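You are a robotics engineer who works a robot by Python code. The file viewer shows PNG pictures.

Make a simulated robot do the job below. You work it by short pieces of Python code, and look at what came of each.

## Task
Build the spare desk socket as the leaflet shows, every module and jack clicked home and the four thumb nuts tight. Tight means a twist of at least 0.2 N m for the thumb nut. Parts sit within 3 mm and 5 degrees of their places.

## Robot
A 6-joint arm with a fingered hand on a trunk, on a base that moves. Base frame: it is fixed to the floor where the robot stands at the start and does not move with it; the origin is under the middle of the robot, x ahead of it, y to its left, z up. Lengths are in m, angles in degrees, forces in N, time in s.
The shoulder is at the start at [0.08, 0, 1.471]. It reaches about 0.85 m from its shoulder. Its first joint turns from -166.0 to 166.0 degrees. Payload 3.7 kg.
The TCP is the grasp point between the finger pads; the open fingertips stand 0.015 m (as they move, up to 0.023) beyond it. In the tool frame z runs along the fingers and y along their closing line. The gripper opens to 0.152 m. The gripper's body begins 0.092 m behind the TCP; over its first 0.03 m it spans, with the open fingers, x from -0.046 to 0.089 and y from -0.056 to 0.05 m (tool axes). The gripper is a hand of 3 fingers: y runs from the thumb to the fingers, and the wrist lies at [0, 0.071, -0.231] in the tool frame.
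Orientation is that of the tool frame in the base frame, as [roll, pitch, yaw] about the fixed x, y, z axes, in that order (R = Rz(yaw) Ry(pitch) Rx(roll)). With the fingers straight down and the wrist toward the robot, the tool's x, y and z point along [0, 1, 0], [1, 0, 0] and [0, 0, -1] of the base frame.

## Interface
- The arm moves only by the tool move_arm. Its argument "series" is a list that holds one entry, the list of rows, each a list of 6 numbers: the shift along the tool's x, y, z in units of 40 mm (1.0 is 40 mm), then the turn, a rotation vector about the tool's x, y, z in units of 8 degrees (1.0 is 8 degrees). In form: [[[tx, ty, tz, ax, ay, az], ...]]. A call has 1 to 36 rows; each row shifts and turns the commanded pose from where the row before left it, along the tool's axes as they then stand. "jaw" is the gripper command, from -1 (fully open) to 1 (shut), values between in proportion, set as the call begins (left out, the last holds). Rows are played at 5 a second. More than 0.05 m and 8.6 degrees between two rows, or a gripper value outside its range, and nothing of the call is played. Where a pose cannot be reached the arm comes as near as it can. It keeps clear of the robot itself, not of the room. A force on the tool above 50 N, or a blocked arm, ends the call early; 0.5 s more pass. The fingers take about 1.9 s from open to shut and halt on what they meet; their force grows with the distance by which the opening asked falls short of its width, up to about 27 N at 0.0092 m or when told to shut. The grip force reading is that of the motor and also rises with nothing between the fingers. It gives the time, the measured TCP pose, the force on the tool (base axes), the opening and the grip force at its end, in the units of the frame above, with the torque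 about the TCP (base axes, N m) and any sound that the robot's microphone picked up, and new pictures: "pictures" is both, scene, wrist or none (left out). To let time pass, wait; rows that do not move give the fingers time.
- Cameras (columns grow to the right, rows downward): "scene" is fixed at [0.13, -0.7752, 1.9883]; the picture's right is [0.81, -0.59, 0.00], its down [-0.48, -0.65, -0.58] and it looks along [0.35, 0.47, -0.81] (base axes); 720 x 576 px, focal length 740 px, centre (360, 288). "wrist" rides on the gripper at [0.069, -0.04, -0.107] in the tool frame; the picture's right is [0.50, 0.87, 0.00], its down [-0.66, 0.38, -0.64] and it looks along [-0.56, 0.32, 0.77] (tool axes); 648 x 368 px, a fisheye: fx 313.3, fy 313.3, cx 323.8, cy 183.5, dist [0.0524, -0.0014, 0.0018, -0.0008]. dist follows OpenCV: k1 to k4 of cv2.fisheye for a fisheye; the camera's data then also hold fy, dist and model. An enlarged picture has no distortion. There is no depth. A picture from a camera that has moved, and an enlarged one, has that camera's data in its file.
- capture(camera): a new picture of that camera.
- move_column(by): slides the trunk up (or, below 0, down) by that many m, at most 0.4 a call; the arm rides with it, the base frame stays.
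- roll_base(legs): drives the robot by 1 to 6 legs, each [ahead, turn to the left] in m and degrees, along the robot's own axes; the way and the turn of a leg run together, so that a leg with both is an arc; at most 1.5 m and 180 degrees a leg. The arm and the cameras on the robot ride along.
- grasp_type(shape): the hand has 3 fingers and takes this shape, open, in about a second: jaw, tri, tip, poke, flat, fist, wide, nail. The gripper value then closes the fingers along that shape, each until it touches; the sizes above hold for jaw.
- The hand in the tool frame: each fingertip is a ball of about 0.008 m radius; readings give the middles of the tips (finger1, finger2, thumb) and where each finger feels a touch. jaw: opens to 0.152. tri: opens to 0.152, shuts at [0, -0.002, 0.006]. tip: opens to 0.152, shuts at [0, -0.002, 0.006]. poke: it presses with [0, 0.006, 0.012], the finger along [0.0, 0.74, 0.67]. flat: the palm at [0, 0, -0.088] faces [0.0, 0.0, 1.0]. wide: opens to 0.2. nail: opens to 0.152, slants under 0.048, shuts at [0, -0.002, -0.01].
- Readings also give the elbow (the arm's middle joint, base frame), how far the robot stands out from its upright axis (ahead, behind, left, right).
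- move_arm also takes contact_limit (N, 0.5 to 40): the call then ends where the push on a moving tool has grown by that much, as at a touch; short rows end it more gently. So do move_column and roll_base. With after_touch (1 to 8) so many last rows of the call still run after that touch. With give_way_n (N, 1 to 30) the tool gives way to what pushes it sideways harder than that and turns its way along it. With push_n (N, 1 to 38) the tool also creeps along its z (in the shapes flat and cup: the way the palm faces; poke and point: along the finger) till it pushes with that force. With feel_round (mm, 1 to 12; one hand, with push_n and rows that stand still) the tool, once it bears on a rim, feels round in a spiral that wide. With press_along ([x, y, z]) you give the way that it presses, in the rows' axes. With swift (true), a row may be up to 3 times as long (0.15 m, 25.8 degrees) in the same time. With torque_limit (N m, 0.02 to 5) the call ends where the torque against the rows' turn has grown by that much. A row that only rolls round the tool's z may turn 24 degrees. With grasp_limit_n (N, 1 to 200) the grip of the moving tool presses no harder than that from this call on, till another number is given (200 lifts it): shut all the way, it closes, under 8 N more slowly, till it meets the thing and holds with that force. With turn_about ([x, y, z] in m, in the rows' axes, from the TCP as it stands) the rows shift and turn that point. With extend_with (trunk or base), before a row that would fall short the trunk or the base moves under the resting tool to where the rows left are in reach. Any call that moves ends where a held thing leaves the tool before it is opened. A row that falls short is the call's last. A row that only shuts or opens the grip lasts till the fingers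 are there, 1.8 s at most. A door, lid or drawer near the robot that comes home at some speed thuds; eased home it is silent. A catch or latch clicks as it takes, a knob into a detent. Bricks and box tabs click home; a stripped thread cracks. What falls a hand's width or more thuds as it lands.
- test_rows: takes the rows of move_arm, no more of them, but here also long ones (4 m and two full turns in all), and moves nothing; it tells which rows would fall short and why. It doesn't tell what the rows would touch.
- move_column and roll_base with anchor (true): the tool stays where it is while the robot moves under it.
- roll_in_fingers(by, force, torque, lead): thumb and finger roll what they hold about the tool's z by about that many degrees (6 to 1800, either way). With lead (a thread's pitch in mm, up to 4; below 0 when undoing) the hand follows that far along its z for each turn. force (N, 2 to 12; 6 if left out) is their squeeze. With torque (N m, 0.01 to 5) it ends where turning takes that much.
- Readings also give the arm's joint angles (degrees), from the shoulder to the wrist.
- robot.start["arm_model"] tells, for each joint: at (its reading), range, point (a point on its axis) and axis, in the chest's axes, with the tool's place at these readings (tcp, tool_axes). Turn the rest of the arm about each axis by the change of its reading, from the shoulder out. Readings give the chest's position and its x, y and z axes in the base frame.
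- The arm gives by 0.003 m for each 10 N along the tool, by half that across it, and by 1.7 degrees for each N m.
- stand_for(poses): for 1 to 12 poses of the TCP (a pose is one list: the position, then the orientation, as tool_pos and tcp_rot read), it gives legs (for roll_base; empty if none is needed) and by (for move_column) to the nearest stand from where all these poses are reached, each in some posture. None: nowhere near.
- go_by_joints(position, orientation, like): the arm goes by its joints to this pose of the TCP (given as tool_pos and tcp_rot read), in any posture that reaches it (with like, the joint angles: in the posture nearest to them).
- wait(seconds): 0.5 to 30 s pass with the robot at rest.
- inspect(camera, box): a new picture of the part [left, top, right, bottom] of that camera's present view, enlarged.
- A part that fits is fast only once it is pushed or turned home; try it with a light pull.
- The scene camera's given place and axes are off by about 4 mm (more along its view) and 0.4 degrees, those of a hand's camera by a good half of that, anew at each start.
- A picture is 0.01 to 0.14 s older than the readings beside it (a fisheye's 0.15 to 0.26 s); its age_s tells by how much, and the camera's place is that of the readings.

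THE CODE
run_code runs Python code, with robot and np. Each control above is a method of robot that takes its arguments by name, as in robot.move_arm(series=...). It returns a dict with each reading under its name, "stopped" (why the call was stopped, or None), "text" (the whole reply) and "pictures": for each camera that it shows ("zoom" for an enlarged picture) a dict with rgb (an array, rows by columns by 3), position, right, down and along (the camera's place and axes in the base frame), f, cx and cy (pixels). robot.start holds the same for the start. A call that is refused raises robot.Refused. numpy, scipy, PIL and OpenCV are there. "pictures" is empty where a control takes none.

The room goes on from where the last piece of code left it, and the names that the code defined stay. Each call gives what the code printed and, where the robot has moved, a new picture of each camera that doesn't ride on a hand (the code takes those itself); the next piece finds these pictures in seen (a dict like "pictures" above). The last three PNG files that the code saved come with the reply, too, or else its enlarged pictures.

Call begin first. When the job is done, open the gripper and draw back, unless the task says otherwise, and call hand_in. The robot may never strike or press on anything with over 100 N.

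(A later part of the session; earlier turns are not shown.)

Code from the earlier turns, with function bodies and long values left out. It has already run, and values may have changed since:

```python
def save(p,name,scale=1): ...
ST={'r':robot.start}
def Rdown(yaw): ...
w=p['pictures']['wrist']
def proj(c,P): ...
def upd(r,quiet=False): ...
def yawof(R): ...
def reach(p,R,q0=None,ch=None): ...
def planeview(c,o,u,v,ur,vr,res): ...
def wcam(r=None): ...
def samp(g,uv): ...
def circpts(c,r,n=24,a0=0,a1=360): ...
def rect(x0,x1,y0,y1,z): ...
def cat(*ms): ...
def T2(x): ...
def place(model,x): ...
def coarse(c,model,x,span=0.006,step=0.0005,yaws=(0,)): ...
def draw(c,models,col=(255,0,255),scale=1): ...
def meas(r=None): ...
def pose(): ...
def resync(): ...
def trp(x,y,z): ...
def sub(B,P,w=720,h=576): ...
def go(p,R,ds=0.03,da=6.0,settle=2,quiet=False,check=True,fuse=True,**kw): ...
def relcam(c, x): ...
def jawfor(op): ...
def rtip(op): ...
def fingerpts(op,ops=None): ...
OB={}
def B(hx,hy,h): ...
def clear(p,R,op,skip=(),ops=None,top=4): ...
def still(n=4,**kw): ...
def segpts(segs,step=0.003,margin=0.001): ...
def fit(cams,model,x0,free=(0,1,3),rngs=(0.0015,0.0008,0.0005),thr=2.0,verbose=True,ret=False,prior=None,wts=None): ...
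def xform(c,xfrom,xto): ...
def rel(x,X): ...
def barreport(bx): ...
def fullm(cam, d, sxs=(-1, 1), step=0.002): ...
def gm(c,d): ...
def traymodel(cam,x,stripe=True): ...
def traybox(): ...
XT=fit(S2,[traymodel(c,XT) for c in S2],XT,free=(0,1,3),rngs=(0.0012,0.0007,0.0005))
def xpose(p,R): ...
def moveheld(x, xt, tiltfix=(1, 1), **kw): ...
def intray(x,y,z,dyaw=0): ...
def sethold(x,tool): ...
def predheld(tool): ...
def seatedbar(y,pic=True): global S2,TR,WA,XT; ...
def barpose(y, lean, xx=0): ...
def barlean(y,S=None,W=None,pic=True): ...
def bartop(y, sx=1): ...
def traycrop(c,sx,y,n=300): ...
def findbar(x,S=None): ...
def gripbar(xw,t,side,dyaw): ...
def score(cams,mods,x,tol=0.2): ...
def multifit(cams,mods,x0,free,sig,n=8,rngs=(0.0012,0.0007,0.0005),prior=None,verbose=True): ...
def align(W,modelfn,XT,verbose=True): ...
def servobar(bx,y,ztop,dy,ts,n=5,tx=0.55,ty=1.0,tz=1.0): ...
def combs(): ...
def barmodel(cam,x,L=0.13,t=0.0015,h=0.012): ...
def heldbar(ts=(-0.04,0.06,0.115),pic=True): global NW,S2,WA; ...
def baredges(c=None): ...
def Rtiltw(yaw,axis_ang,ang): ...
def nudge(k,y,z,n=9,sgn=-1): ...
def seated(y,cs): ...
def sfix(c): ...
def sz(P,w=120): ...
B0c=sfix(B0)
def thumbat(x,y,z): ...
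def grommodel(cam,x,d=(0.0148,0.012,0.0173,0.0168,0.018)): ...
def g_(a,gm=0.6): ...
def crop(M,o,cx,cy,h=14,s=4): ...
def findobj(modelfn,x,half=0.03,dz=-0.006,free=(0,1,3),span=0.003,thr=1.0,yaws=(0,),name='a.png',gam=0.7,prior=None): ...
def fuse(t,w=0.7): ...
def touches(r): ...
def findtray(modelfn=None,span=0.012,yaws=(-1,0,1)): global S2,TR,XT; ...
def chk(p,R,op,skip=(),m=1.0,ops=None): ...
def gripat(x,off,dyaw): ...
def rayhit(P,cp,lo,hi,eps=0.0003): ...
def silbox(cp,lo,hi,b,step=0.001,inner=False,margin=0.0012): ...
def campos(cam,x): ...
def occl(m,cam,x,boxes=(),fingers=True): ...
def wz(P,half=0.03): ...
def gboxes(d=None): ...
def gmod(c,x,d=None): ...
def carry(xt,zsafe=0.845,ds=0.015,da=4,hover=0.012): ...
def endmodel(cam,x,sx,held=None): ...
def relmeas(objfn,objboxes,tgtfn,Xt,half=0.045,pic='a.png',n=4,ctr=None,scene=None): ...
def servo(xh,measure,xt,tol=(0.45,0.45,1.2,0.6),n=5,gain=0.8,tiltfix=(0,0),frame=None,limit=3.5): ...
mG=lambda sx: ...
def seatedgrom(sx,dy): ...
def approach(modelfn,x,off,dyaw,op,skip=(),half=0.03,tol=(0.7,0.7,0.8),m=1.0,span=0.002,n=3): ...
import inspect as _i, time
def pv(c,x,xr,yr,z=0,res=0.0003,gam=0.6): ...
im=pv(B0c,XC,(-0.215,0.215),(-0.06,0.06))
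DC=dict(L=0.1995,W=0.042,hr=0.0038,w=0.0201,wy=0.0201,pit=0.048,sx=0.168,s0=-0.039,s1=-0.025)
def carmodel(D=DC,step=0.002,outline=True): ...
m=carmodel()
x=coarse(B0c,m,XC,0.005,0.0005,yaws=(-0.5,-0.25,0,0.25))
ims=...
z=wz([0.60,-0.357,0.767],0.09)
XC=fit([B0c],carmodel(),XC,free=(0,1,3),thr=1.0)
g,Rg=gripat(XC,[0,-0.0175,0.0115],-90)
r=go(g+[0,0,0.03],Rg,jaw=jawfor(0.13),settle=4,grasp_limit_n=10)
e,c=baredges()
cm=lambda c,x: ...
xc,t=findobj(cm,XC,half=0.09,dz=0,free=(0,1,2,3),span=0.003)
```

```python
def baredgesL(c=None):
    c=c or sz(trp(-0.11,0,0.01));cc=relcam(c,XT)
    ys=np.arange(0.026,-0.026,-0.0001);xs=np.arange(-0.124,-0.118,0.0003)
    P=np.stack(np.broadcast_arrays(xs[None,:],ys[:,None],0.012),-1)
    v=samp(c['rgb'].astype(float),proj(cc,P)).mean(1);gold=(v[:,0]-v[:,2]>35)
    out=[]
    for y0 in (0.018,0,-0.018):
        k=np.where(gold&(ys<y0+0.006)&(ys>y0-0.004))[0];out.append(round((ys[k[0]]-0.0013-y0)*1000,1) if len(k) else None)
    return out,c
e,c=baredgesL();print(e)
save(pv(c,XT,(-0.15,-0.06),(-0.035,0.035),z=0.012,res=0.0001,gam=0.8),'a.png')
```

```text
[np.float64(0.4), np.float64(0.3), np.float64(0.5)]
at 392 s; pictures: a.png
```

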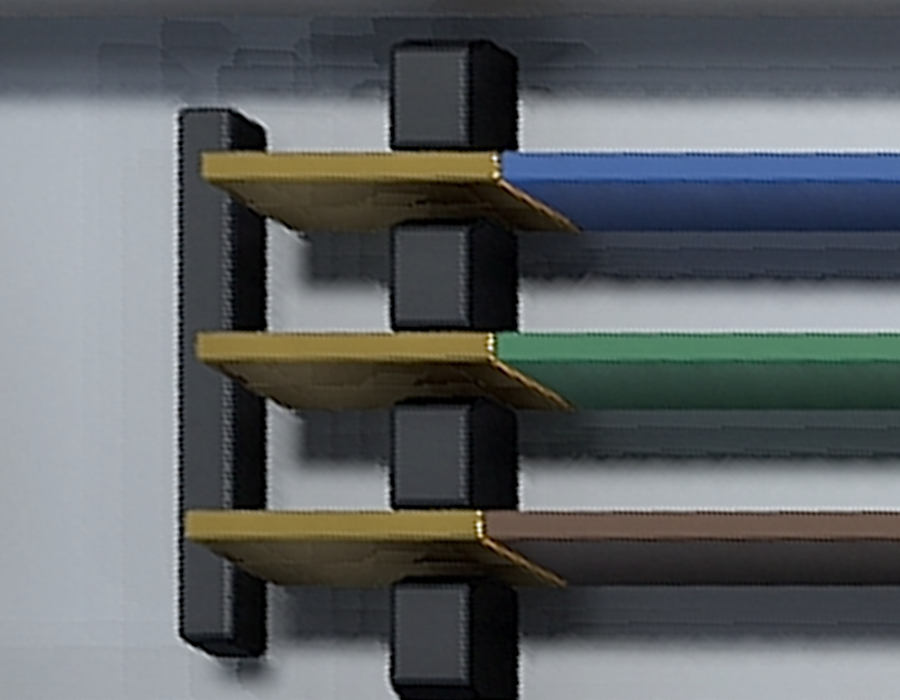

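```python
fuse(t)
g,Rg=gripat(xc,[0,-0.0175,0.008],-90)
r=go(g,Rg,ds=0.006,settle=3,contact_limit=3,fuse=False)
xc,t=findobj(cm,xc,half=0.08,dz=0,free=(0,1,2,3),span=0.002)
```

```text
t=394.2 p=[ 0.6217 -0.3348  0.7739] yaw=94.30 tilt=[0.17 0.41] F=[-0.2  0.1  0.1] T=[ 0.   -0.01  0.03] op=0.1293 gf=0.0  mean force: [0.09, 0.24, 0.7] | touch: [-, [-0.0679, 0.0358, 0.0154], -]
   dp [0.5 1.3 0.4] dr [ 0.41 -0.17 -0.06]
fit [  0.6217  -0.3544   0.7656 184.3675   0.       0.    ] n [1179] med 0.16 mm inl 0.71
TCP in object frame [ -1.88 -19.24   8.39] yaw diff 269.95
at 394 s; pictures: scene, a.png
```

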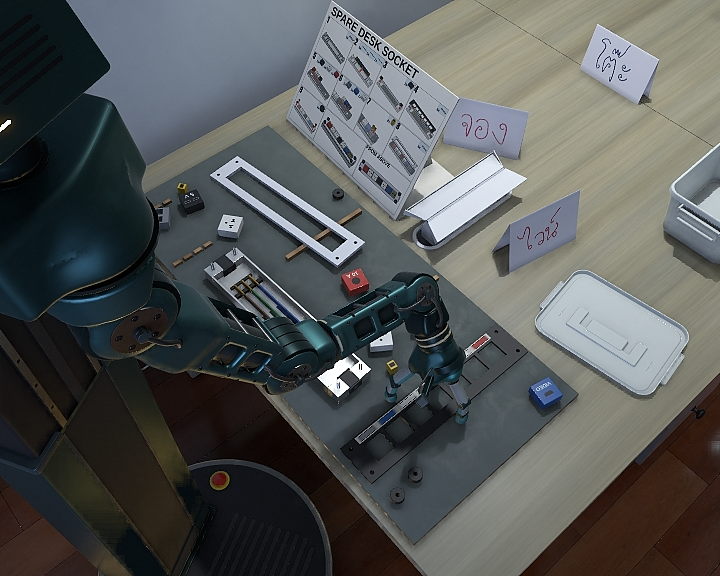

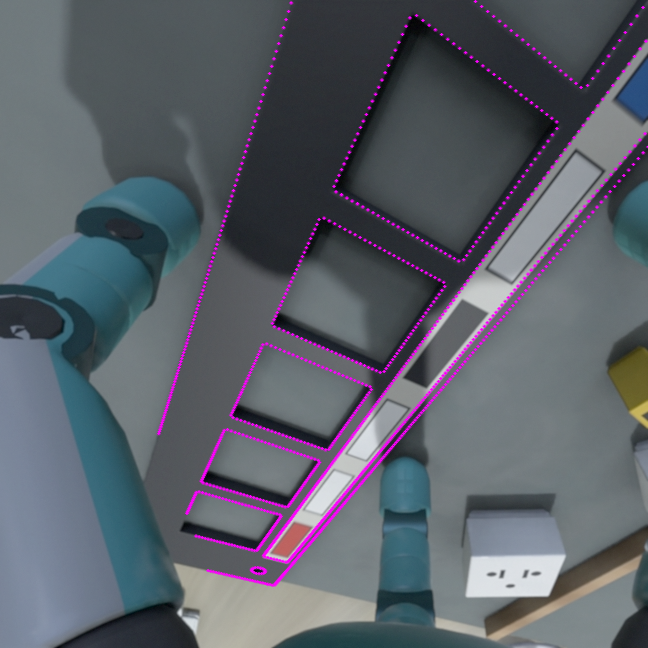

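```python
r=still(8,jaw=jawfor(0.100),grasp_limit_n=12)
print(r['fingertips']);print(r['text'][-400:])
xc,t=findobj(cm,xc,half=0.08,dz=0,free=(0,1,2,3,4,5),span=0.003)
```

```text
t=396.2 p=[ 0.6232 -0.333   0.7766] yaw=94.30 tilt=[0.17 0.41] F=[-1.2  2.3  3.6] T=[0.03 0.03 0.01] op=0.1013 gf=4.9  mean force: [-0.67, 0.88, 2.53] | touch: [[0.0496, 0.0227, 0.0103], [-0.0488, 0.0231, 0.011], [0.0001, -0.0611, 0.0098]]
   dp [2.  3.1 3.1] dr [ 0.41 -0.17 -0.06]
[[0.0492, 0.0275, 0.0057], [-0.0478, 0.0278, 0.0057], [0.0004, -0.0659, 0.0057]]
: [-56.8, 23.9, 0.0, 60.1, -39.8, -83.2, -88.6]
elbow: [0.3615, -0.2709, 1.0687]
joints allow a turn about the tool's z of: [50.0, -70.0]
trunk travel left (down, up): [-0.727, 0.113]
robot x, y, heading: [0.1445, -0.2071, -55.9]
stands out: [0.454, 0.268, 0.413, 0.304]
chest position: [0.1433, -0.2058, 1.3677]
chest axes: [[0.5636, -0.826, 0.0006], [0.826, 0.5636, 0.0001], [-0.0004, 0.0004, 1.0]]
fit [  0.6217  -0.3538   0.7663 184.2236  -0.8714   0.048 ] n [1154] med 0.13 mm inl 0.75
TCP in object frame [ -2.24 -19.94   9.83] yaw diff 270.07
at 396 s; pictures: scene, a.png
```

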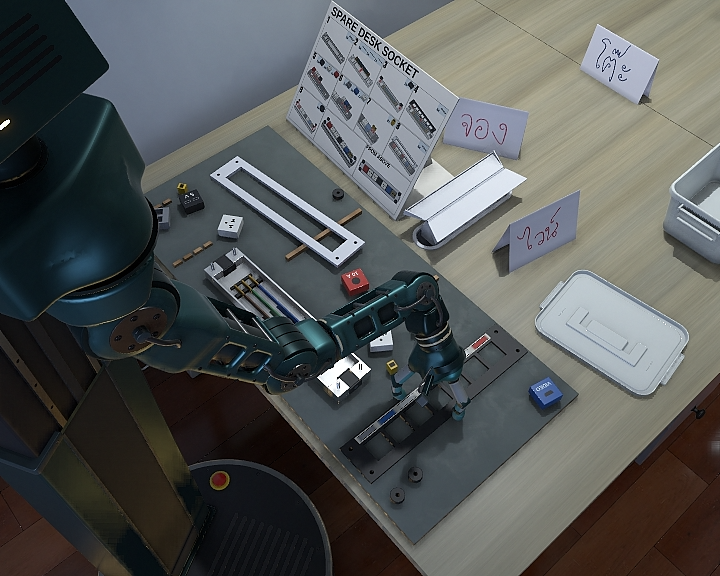

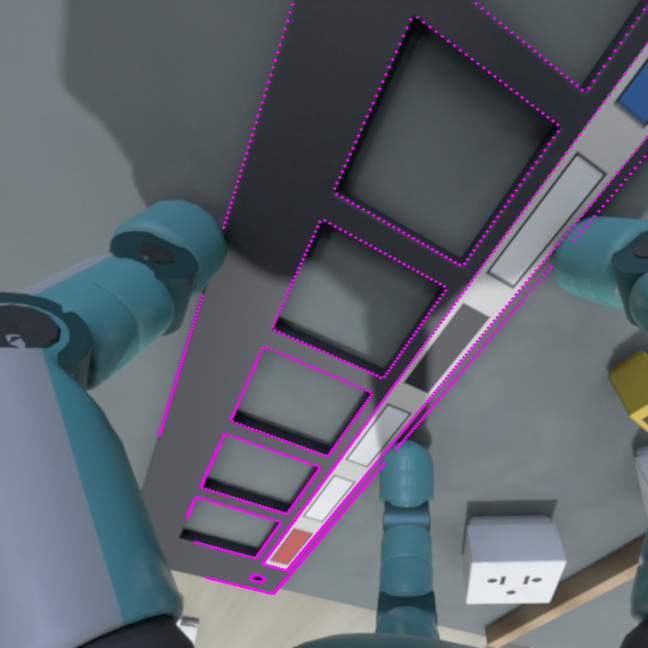

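```python
r=still(4,jaw=jawfor(0.124),quiet=True)
p,R=pose();R2=Rdown(yawof(R))
r=go(p+R@[0.0015,-0.0034,-0.001],R2,settle=2,fuse=False,contact_limit=5)
r=still(6,push_n=4)
r=still(10,push_n=4,jaw=jawfor(0.085),grasp_limit_n=12)
print(r['fingertips'])
xc,t=findobj(cm,xc,half=0.08,dz=0,free=(0,1,2,3,4,5),span=0.003)
```

```text
t=399.6 p=[ 0.6226 -0.338   0.7784] yaw=94.60 tilt=[ 0.41 -0.07] F=[ 2.3 -0.1  4.6] T=[-0.28 -0.04  0.09] op=0.1241 gf=0.0  mean force: [1.44, 0.5, 4.14] | touch: [-, -, [-0.0001, -0.0686, 0.0139]]
   dp [2.7 1.6 3.9] dr [-0.07 -0.41  0.24]
t=401.0 p=[ 0.6218 -0.3393  0.7795] yaw=94.60 tilt=[ 0.22 -0.18] F=[0.8 0.7 4.7] T=[-0.21 -0.05  0.07] op=0.1237 gf=0.0  mean force: [1.07, 0.94, 4.02] | touch: [-, -, [-0.0001, -0.0695, 0.0129]]
   (resync) dp [1.9 0.3 5. ]
t=404.2 p=[ 0.6203 -0.3387  0.7774] yaw=94.50 tilt=[ 0.01 -0.1 ] F=[0.4 0.4 3.9] T=[-0.12  0.04 -0.11] op=0.0872 gf=6.6  mean force: [0.54, 0.85, 4.29] | touch: [[0.0413, 0.0186, 0.0139], [-0.0404, 0.018, 0.0151], [-0.0023, -0.0643, 0.0125]]
   (resync) dp [-1.5  0.6 -2.1]
[[0.0409, 0.0231, 0.0062], [-0.039, 0.0217, 0.005], [-0.0001, -0.0599, 0.0059]]
fit [  0.6206  -0.3562   0.7656 184.0223  -0.0497   0.0282] n [580] med 0.14 mm inl 0.75
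TCP in object frame [ -0.86 -17.5   11.92] yaw diff 270.44
at 404 s; pictures: scene, a.png
```

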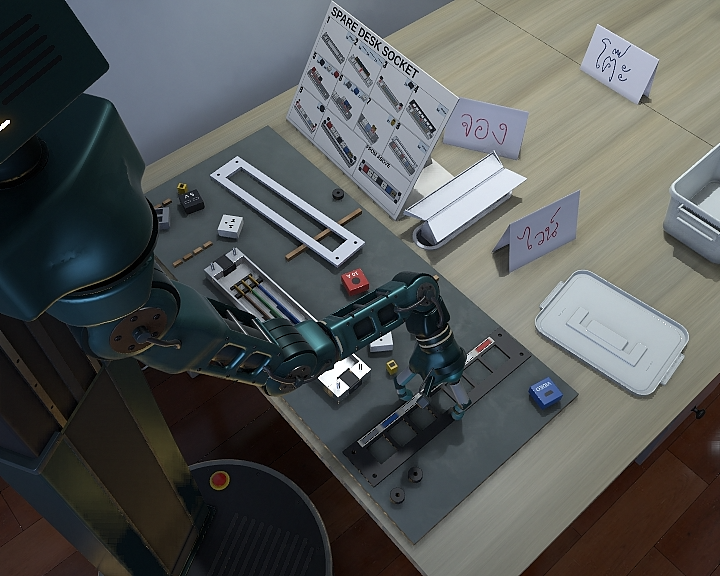

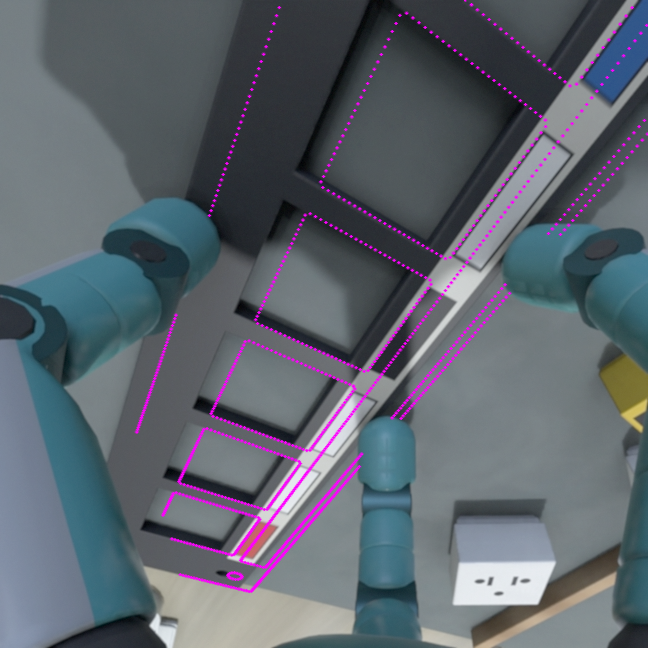

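```python
p,R=pose()
r=go(p+[0,0,0.004],R,ds=0.002,settle=3)
z=wz(xc[:3],0.08);save(g_(z['rgb'],0.7),'b.png')
```

```text
t=405.3 p=[ 0.6196 -0.3392  0.7799] yaw=94.40 tilt=[0.08 0.21] F=[ 0.3 -0.2 -1.5] T=[0.05 0.   0.03] op=0.0869 gf=5.5  mean force: [-0.21, 0.01, -1.45] | touch: [[0.0413, 0.0187, 0.0152], [-0.0407, 0.0183, 0.0151], [-0.0024, -0.0639, 0.0147]]
   dp [-0.7 -0.5 -1.5] dr [ 0.31 -0.08 -0.1 ]
at 405 s; pictures: scene, b.png
```

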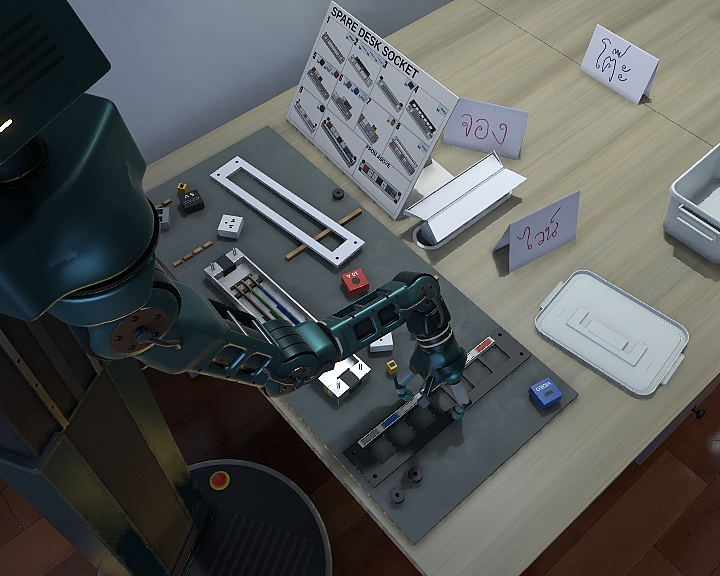

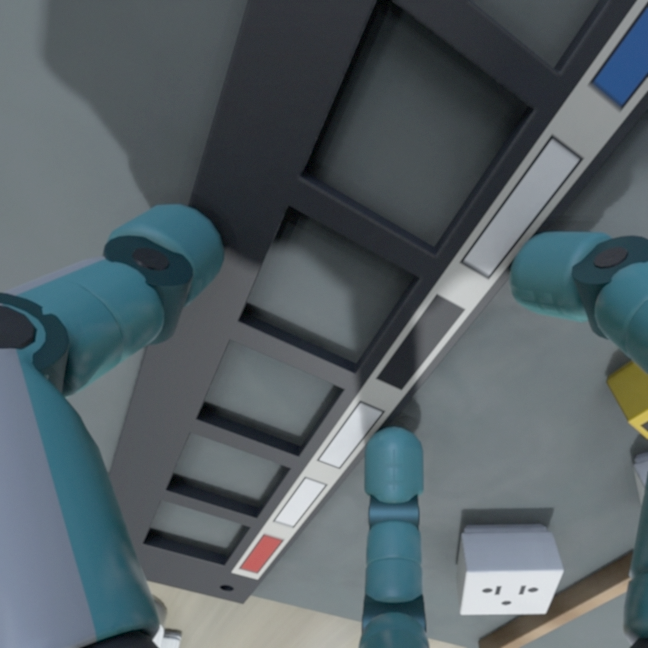

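```python
S=[sz([0.72,-0.35,0.77]),sz([0.52,-0.365,0.77]),sz([0.62,-0.36,0.77])]
save(np.hstack([g_(s['rgb'],0.7) for s in S[:2]]),'a.png');save(g_(S[2]['rgb'],0.7),'c.png',1.5)
best=None
for rx in (-20,-15,-10,-5,0,5,10,15,20):
  for dz in (0,0.005,0.01):
    x=xc.copy();x[4]=rx;x[5]=0;x[2]+=dz;x[1]-=0.004
    mm=occl(carmodel(step=0.004),z,x)
    x=coarse(z,mm,x,0.008,0.001)
    x=fit([z],mm,x,free=(0,1,2,3,4,5),rngs=(0.002,0.001,0.0005),thr=1.0,verbose=False);s=score([z],[mm],x)
    if best is None or s>best[0]: best=(s,x)
print(best);x=best[1]
save(draw(dict(z,rgb=g_(z['rgb'],0.7)),place(cm(z,x),x)),'b.png')
```

```text
(np.float64(258.0465634596237), array([  0.6206,  -0.3641,   0.7675, 184.0966,  -1.3594,   0.1836]))
at 405 s; pictures: a.png, c.png, b.png
```

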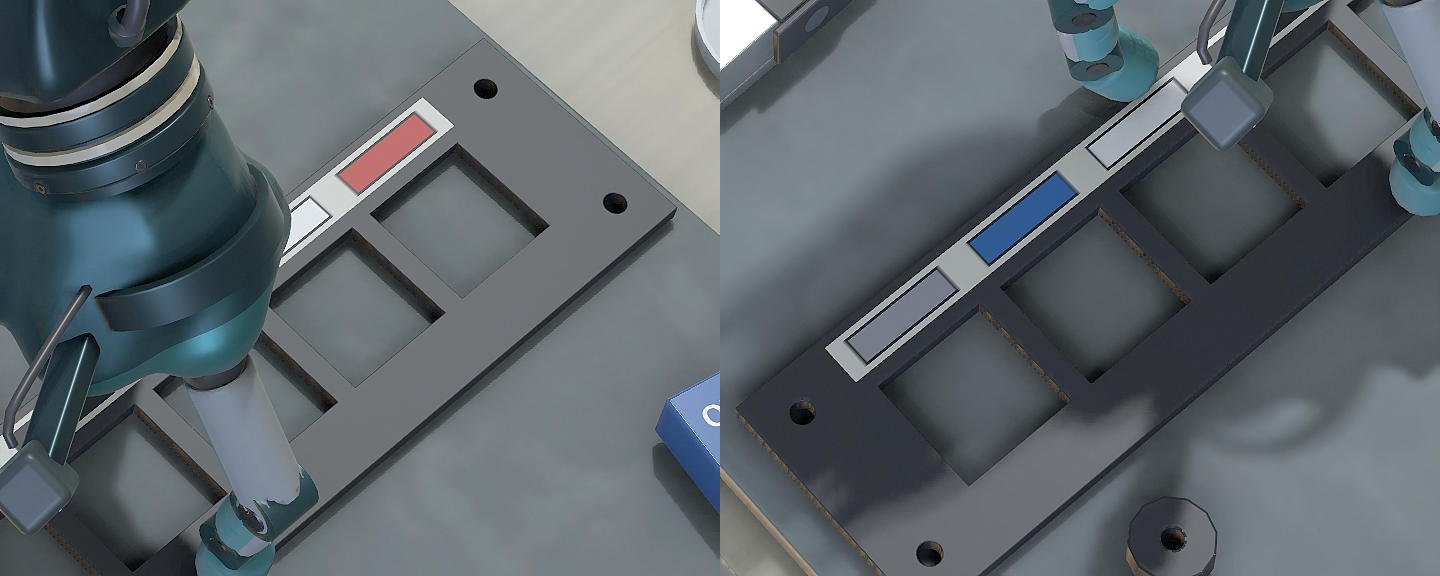

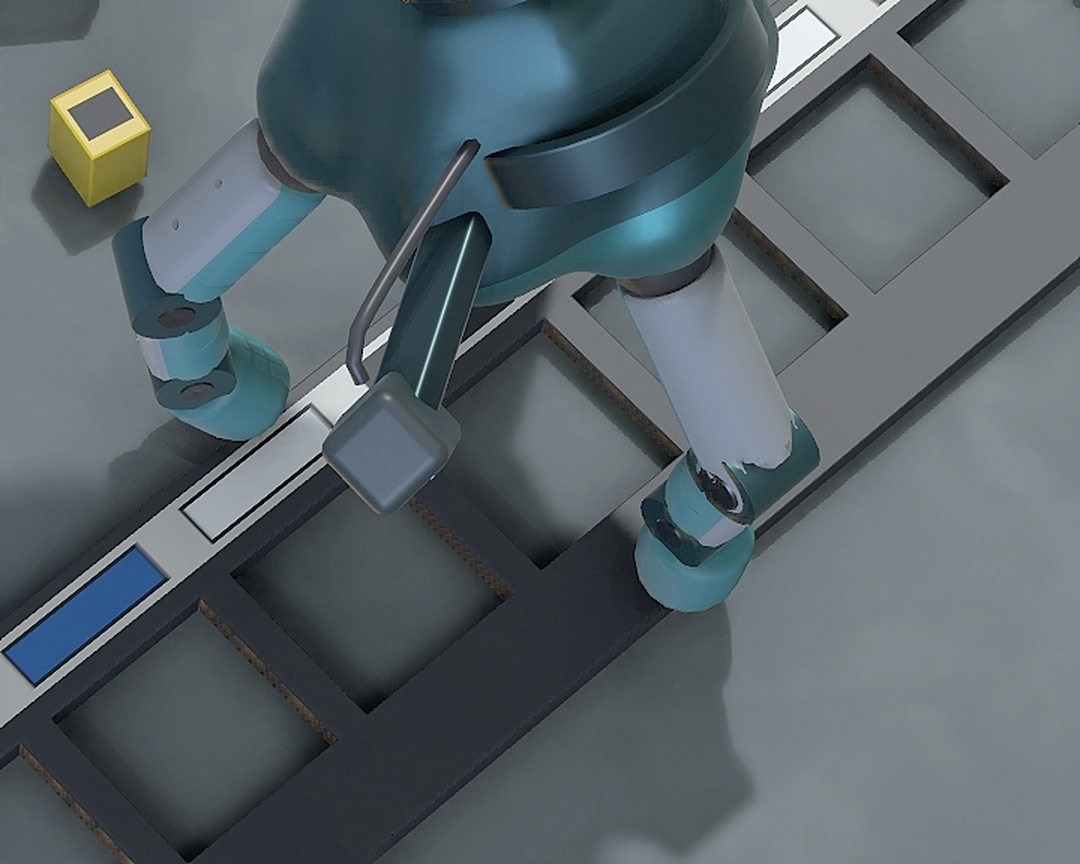

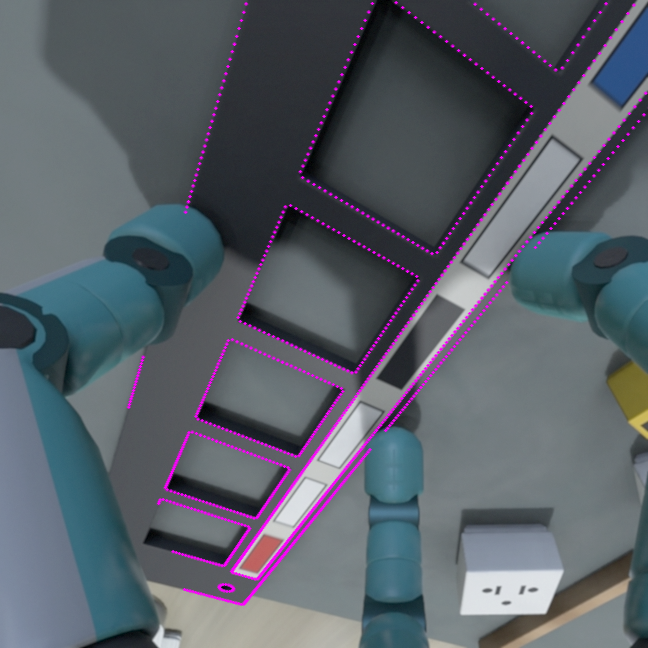

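```python
r=still(4,jaw=jawfor(0.098))
p,R=pose();r=go(p+[0,0,0.015],R,ds=0.004,settle=2,quiet=True)
r=still(5,jaw=jawfor(0.134),quiet=True)
x[4:]=0;x[2]=0.7656
xc,t=findobj(cm,x,half=0.08,dz=0,free=(0,1,2,3),span=0.005);fuse(t)
OB['carrier']=(xc[:4].copy(),B(0.1995,0.042,0.006))
g,Rg=gripat(xc,[0,-0.016,0.016],-90);r=go(g,Rg,ds=0.006,settle=3,fuse=False)
xc,t=findobj(cm,xc,half=0.08,dz=0,free=(0,1,2,3),span=0.002);fuse(t,1.0)
```

```text
t=406.9 p=[ 0.6196 -0.3391  0.7804] yaw=94.40 tilt=[0.09 0.11] F=[0.5 0.7 0.4] T=[ 0.   -0.04  0.  ] op=0.0971 gf=0.0  mean force: [-0.09, 0.16, -0.29]
   dp [-0.7 -0.4 -1. ] dr [ 0.21 -0.08 -0.1 ]
fit [  0.6211  -0.363    0.7661 184.411    0.       0.    ] n [1189] med 0.13 mm inl 0.74
TCP in object frame [ -0.84 -24.78  28.41] yaw diff 270.06
t=411.5 p=[ 0.6214 -0.3453  0.7823] yaw=94.40 tilt=[0.09 0.11] F=[-0.2 -0.4  0.4] T=[ 0.   -0.01  0.05] op=0.1308 gf=0.0  mean force: [-0.23, -0.12, 0.16]
   dp [0.6 0.4 0.2] dr [ 0.11 -0.09 -0.01]
fit [  0.6207  -0.3622   0.7658 184.3364   0.       0.    ] n [1229] med 0.17 mm inl 0.72
TCP in object frame [ -2.44 -16.85  16.29] yaw diff 270.11
at 412 s; pictures: scene, a.png
```

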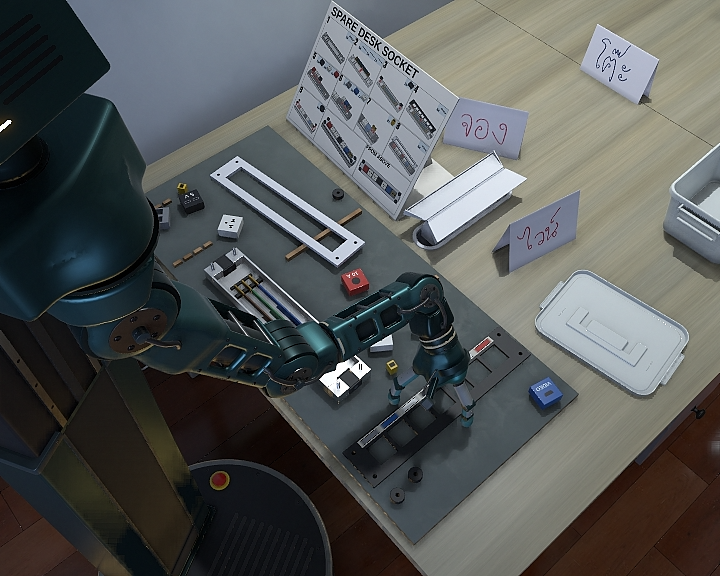

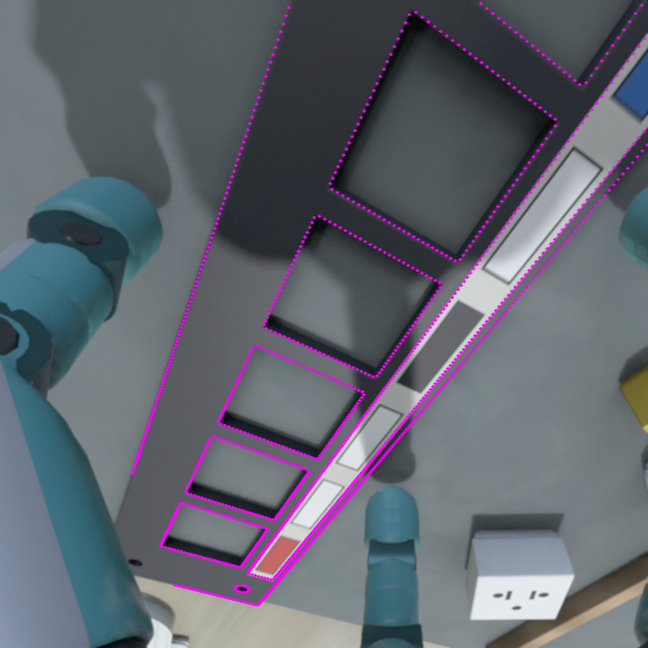

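```python
p,R=pose()
r=go(p+[-0.001,0,-0.0085],R,ds=0.003,settle=3,fuse=False,contact_limit=3)
r=still(10,push_n=3,jaw=jawfor(0.098),grasp_limit_n=12)
print(r['fingertips'])
xc,t=findobj(cm,xc,half=0.08,dz=0,free=(0,1,2,3,4,5),span=0.005)
```

```text
t=412.9 p=[ 0.6194 -0.3455  0.7753] yaw=94.40 tilt=[0.09 0.11] F=[-0.6  0.2 -0.1] T=[ 0.01 -0.03 -0.03] op=0.1308 gf=0.0  mean force: [-0.19, -0.05, -0.13]
   dp [-1.4 -0.3  1.7] dr [-0.   -0.01 -0.05]
t=416.2 p=[ 0.6209 -0.3445  0.7771] yaw=94.60 tilt=[ 0.21 -0.08] F=[-1.4  2.2  6.6] T=[-0.12 -0.02  0.01] op=0.0906 gf=3.1  mean force: [-0.32, 1.68, 4.05] | touch: [[0.0457, 0.022, 0.0137], [-0.0462, 0.021, 0.0138], [0.0, -0.0587, 0.0123]]
   (resync) dp [0.1 0.7 3.5]
[[0.0445, 0.0251, 0.0056], [-0.0439, 0.0251, 0.0057], [0.0001, -0.0581, 0.0064]]
fit [  0.6211  -0.3658   0.7661 184.4033  -1.0589  -0.0328] n [1132] med 0.11 mm inl 0.79
TCP in object frame [ -1.27 -21.41  11.8 ] yaw diff 270.18
at 416 s; pictures: scene, a.png
```

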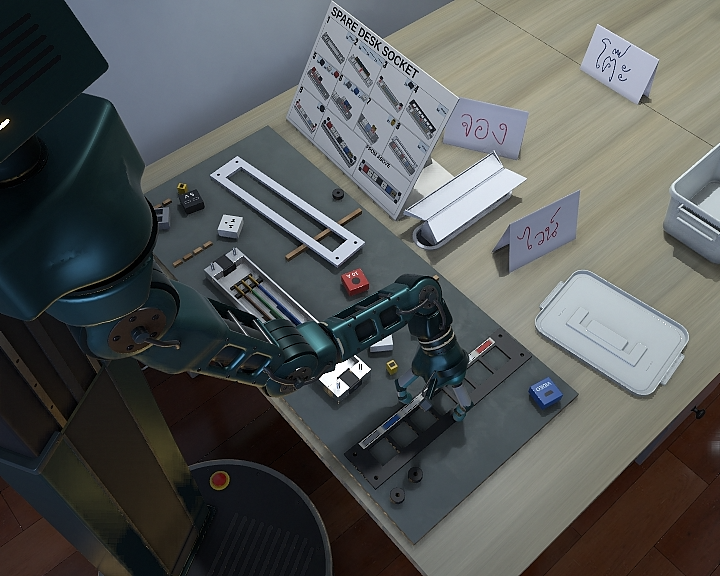

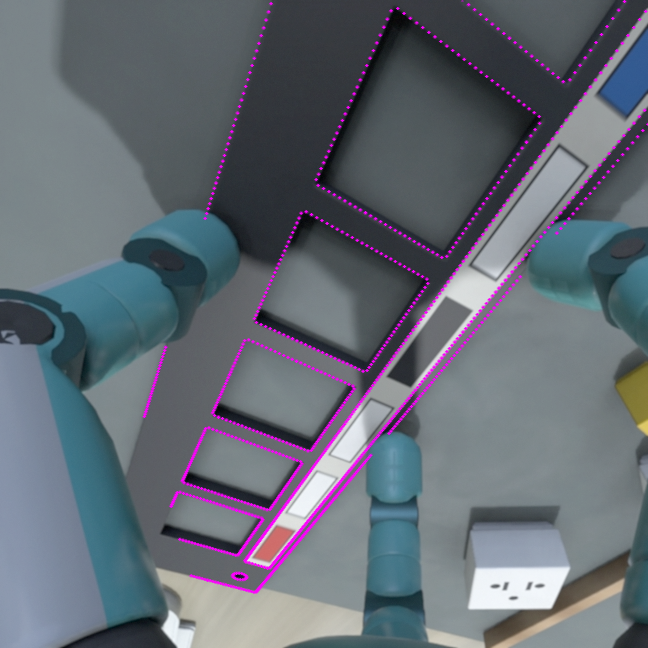

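```python
p,R=pose()
r=go(p+[0,0,0.003],R,ds=0.002,settle=2)
r=still(4,jaw=jawfor(0.105),quiet=True)
p,R=pose();r=go(p+[0,0,0.05],R,ds=0.01,settle=2,quiet=True)
r=upd(robot.grasp_type(shape='nail'));resync()
for op in (0.07,0.048,0.04,0.03,0.02):
    r=still(6,jaw=jawfor(op),quiet=True);print(op,r['opening'] if 'opening' in r else '',r['fingertips'])
print(list(r.keys()))
p,R=meas()
z=wz(p+[0,0,0.005],0.05);save(g_(z['rgb'],0.7),'b.png')
save(g_(sz(p+[0,0,0.015])['rgb'],0.7),'a.png',1.5)
```

```text
t=417.5 p=[ 0.6199 -0.3462  0.7792] yaw=94.60 tilt=[0.1  0.01] F=[0.2 0.8 0.8] T=[-0.06  0.01  0.03] op=0.0974 gf=0.0 STOP:stopped in row 4: the held thing left the tool; the commanded pose is now the measured one mean force: [0.56, -0.14, 1.12] | touch: [-, -, [-0.0001, -0.057, 0.0136]] | stopped in row 4: the held thing left the tool; the commanded pose is now the measured one
   (resync) dp [-1.  -1.7 -0.9]
t=421.3 p=[ 0.6184 -0.3463  0.8301] yaw=94.50 tilt=[-0.11  0.09] F=[-0.2 -1.2  0. ] T=[ 0.   -0.02  0.02] op=0.1460 gf=0.0  
0.07 0.0701 [[0.037, 0.0204, 0.0044], [-0.0378, 0.0215, 0.0049], [0.0001, -0.0433, 0.0054]]
0.048 0.0481 [[0.0278, 0.0159, -0.0097], [-0.0276, 0.0159, -0.0095], [-0.0003, -0.0324, -0.0103]]
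0.04 0.0396 [[0.0239, 0.0134, -0.0101], [-0.0237, 0.0139, -0.0097], [0.0002, -0.0297, -0.0098]]
0.03 0.0298 [[0.0203, 0.0114, -0.0095], [-0.0201, 0.0115, -0.0096], [0.0005, -0.0237, -0.0102]]
0.02 0.0196 [[0.0146, 0.0095, -0.0099], [-0.016, 0.009, -0.0096], [0.0005, -0.018, -0.0104]]
['stopped', 'text', 'clock', 'tool_pos', 'tcp_rot', 'ft_force', 'mean force', 'ft_torque', 'opening', 'grip_force', 'shape', 'fingertips', 'joint angles', 'elbow', "joints allow a turn about the tool's z of", 'trunk travel left (down, up)', 'robot x, y, heading', 'stands out', 'chest position', 'chest axes', 'pictures']
at 433 s; pictures: scene, b.png, a.png
```

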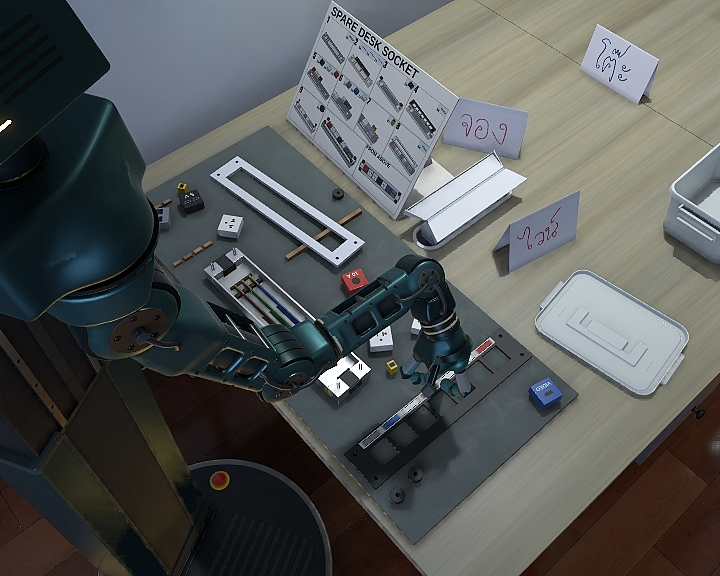

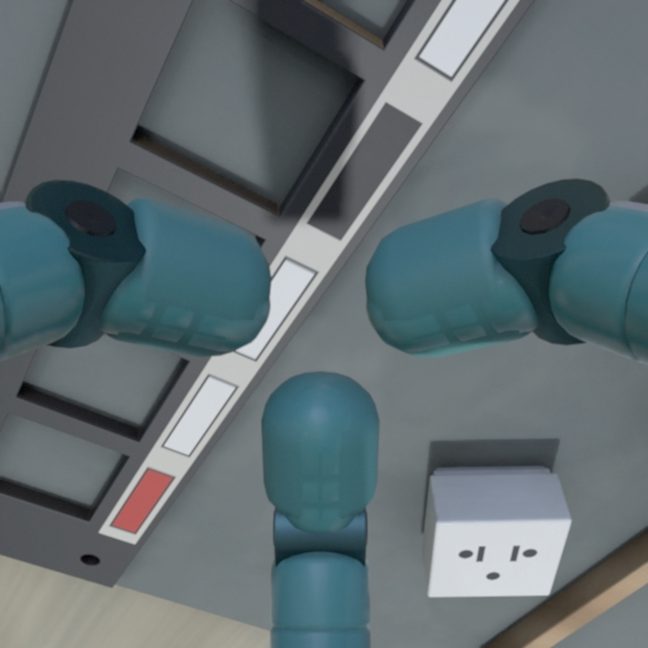

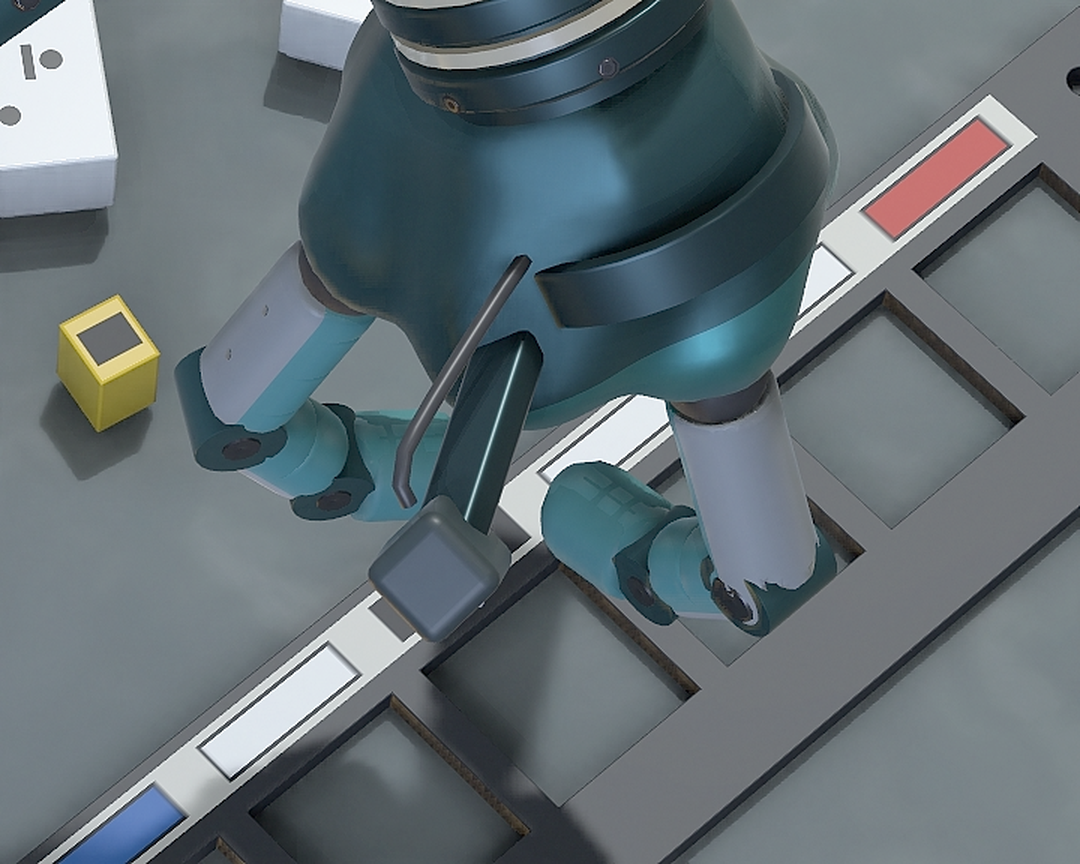

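```python
_fingerpts_tip=globals().get('_fingerpts_tip',fingerpts)
def fingerpts(op,ops=None):
    if ST['r'].get('shape')!='nail' or (ops is None and op>0.06): return _fingerpts_tip(op,ops)
    out=[]
    for k,a in enumerate((30,150,270)):
        r=rtip(op if ops is None else ops[k]);s=np.radians(65)
        tp=np.array([r,-0.010]);d=tp+0.0207*np.array([np.sin(s),-np.cos(s)]);b=np.array([0.04,-0.09])
        L=np.linalg.norm(d-b);u=(d-b)/L;aa=(0.0526**2-0.0352**2+L*L)/(2*L);h=np.sqrt(max(0,0.0526**2-aa*aa));m=b+aa*u+h*np.array([u[1],-u[0]])
        ch=[tuple(tp)+(0.008,),tuple(d)+(0.010,),tuple(m)+(0.0105,),(0.04,-0.09,0.011)]
        for A,B_ in zip(ch[:-1],ch[1:]):
            for t in np.linspace(0,1,12):
                q=np.array(A)*(1-t)+np.array(B_)*t
                out.append((q[0]*np.cos(np.radians(a)),q[0]*np.sin(np.radians(a)),q[1],q[2],k))
    return np.array(out)
print(ST['r']['shape'])
r=still(6,jaw=jawfor(0.046),quiet=True)
xc[4:]=0
xc,t=findobj(cm,xc,half=0.08,dz=0,free=(0,1,2,3),span=0.006,name=None);fuse(t)
OB['carrier']=(xc[:4].copy(),B(0.1995,0.042,0.006))
g,Rg=gripat(xc,[0,-0.037,0.006],-90);print(clear(g-[0,0,0.012],Rg,0.046));r=go(g,Rg,ds=0.008,settle=3,fuse=False,contact_limit=3)
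xc,t=findobj(cm,xc,half=0.07,dz=0,free=(0,1,2,3),span=0.002);fuse(t,1.0)
z=wz(t[0],0.06);F=fingerpts(0.046);save(draw(z,F[:,:3]@z['tool'][1].T+z['tool'][0]),'b.png')
```

```text
nail
fit [  0.6211  -0.3668   0.7663 184.44     0.       0.    ] n [1011] med 0.16 mm inl 0.84
TCP in object frame [  0.75 -20.43  63.53] yaw diff 270.11
[(-4.0, 'carrier', 'th'), (32.3, 'jack1', 'f1'), (47.3, 'tray', 'f1'), (73.3, 'w1', 'f2')]
t=437.5 p=[ 0.6205 -0.3275  0.7729] yaw=94.50 tilt=[-0.11  0.09] F=[ 0.1  0.1 -1.2] T=[ 0.01  0.   -0.01] op=0.0476 gf=0.0  mean force: [0.16, -0.19, -0.17]
   dp [1.4 1.  0.6] dr [0.09 0.11 0.06]
fit [  0.6212  -0.3669   0.7664 184.3415   0.       0.    ] n [888] med 0.11 mm inl 0.81
TCP in object frame [ -1.88 -38.87   5.83] yaw diff 270.16
at 438 s; pictures: scene, a.png, b.png
```

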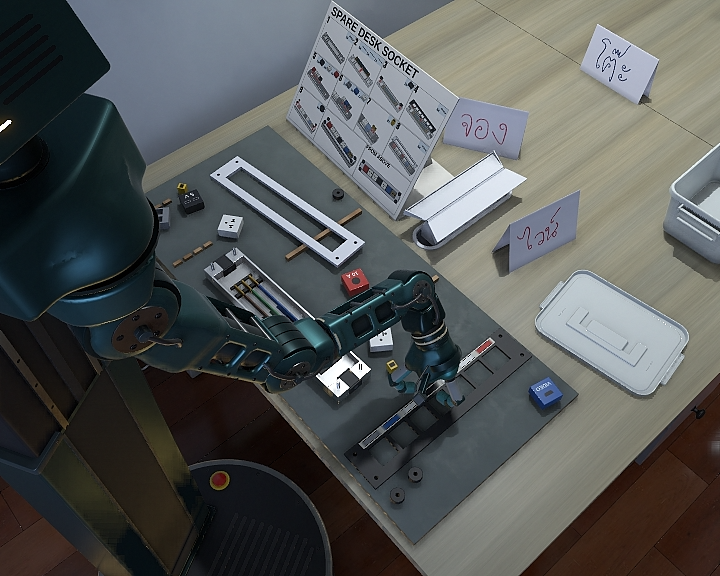

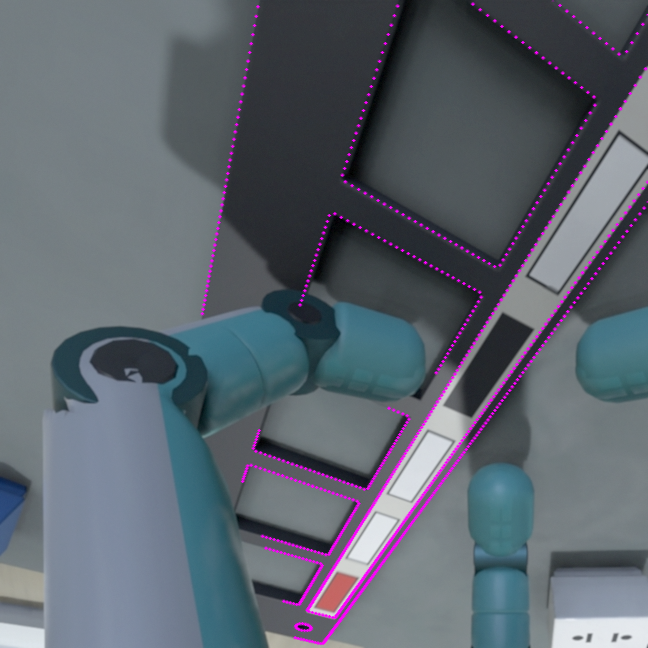

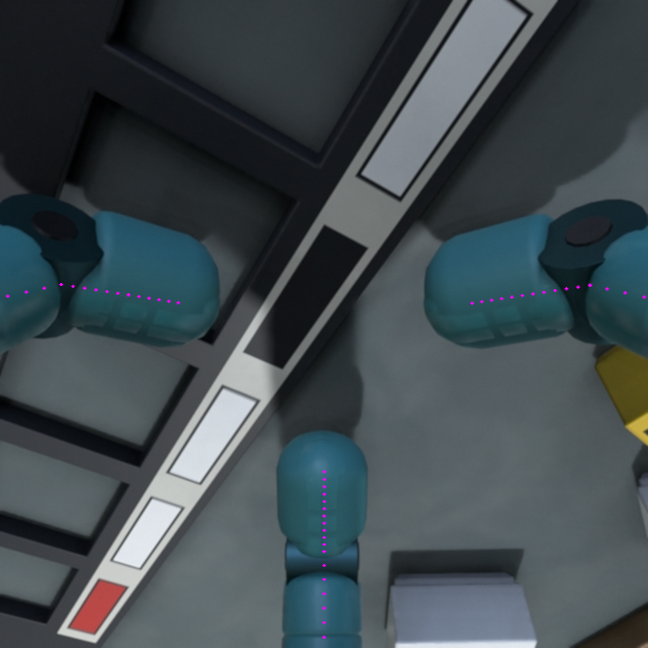

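```python
p,R=pose()
r=go(p+[-0.0005,-0.0007,-0.016],R,ds=0.0015,settle=3,fuse=False,contact_limit=3)
print(r['fingertips'])
xc,t=findobj(cm,xc,half=0.07,dz=0,free=(0,1,2,3),span=0.002)
```

```text
t=440.2 p=[ 0.6206 -0.3284  0.7572] yaw=94.50 tilt=[-0.11  0.09] F=[0.6 0.2 0.6] T=[ 0.    0.   -0.03] op=0.0478 gf=0.0 STOP:stopped in row 11: the force on the tool changed by as much as was asked; the commanded pose now lies on the row's line, as far along as the tool got stopped in row 11: the force on the tool changed by as much as was asked; the commanded pose now lies on the row's line, as far along as the tool got
   (resync) dp [1.  0.3 1. ]
[[0.0271, 0.0161, -0.0094], [-0.0279, 0.0162, -0.0109], [0.0, -0.0302, -0.0092]]
fit [  0.6216  -0.3657   0.7656 184.3755   0.       0.    ] n [902] med 0.11 mm inl 0.79
TCP in object frame [ -1.67 -37.02  -7.61] yaw diff 270.15
at 440 s; pictures: scene, a.png
```

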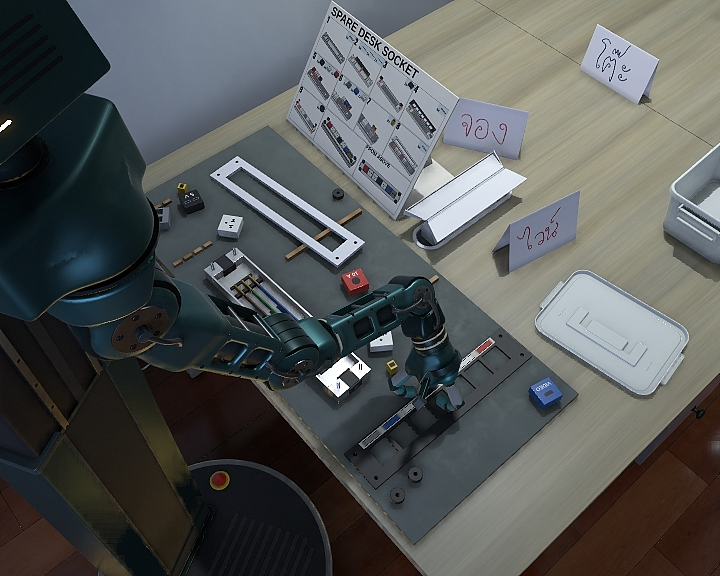

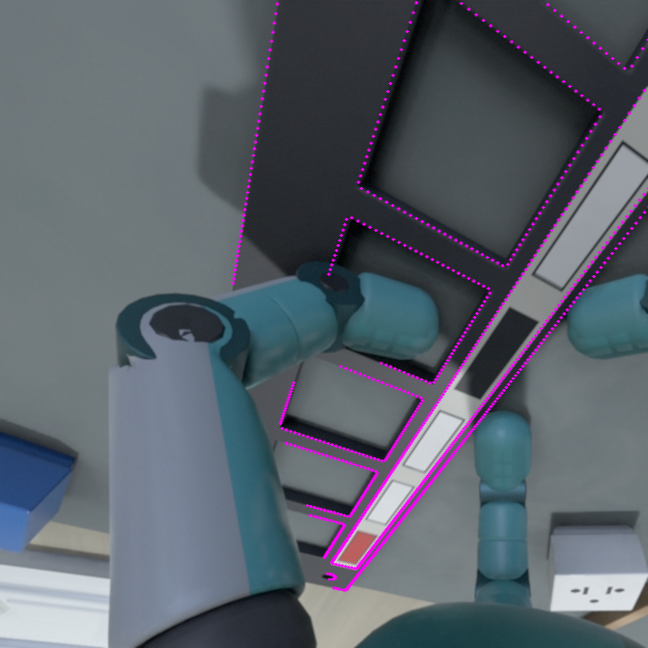

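```python
r=still(4,push_n=2)
r=still(8,push_n=2,jaw=jawfor(0.018),grasp_limit_n=12)
print(r['fingertips'])
xc,t=findobj(cm,xc,half=0.07,dz=0,free=(0,1,2,3,4,5),span=0.003)
```

```text
t=441.1 p=[ 0.6206 -0.3284  0.757 ] yaw=94.50 tilt=[-0.11  0.09] F=[-0.6  0.6  2.1] T=[-0.04 -0.01  0.03] op=0.0478 gf=0.1  mean force: [-0.09, -0.28, 1.99] | touch: [[0.0226, 0.0135, -0.0022], -, [0.001, -0.0288, -0.0018]]
   (resync) dp [ 0.   0.  -0.2]
t=442.9 p=[ 0.6202 -0.3285  0.7571] yaw=94.50 tilt=[-0.1  -0.01] F=[ 1.2 -0.2  0.9] T=[-0.07 -0.01  0.  ] op=0.0276 gf=11.7  mean force: [0.02, 0.54, 1.82] | touch: [[0.0141, 0.0019, -0.004], [-0.0138, 0.0019, -0.0039], [-0.0003, -0.0205, -0.006]]
   (resync) dp [-0.4 -0.1  0.1]
[[0.0162, 0.0091, -0.0116], [-0.0165, 0.0087, -0.0124], [0.0001, -0.0252, -0.0099]]
fit [  0.6218  -0.3692   0.766  184.5511  -0.997   -0.1614] n [831] med 0.09 mm inl 0.88
TCP in object frame [ -1.42 -40.31  -8.75] yaw diff 269.97
at 443 s; pictures: scene, a.png
```

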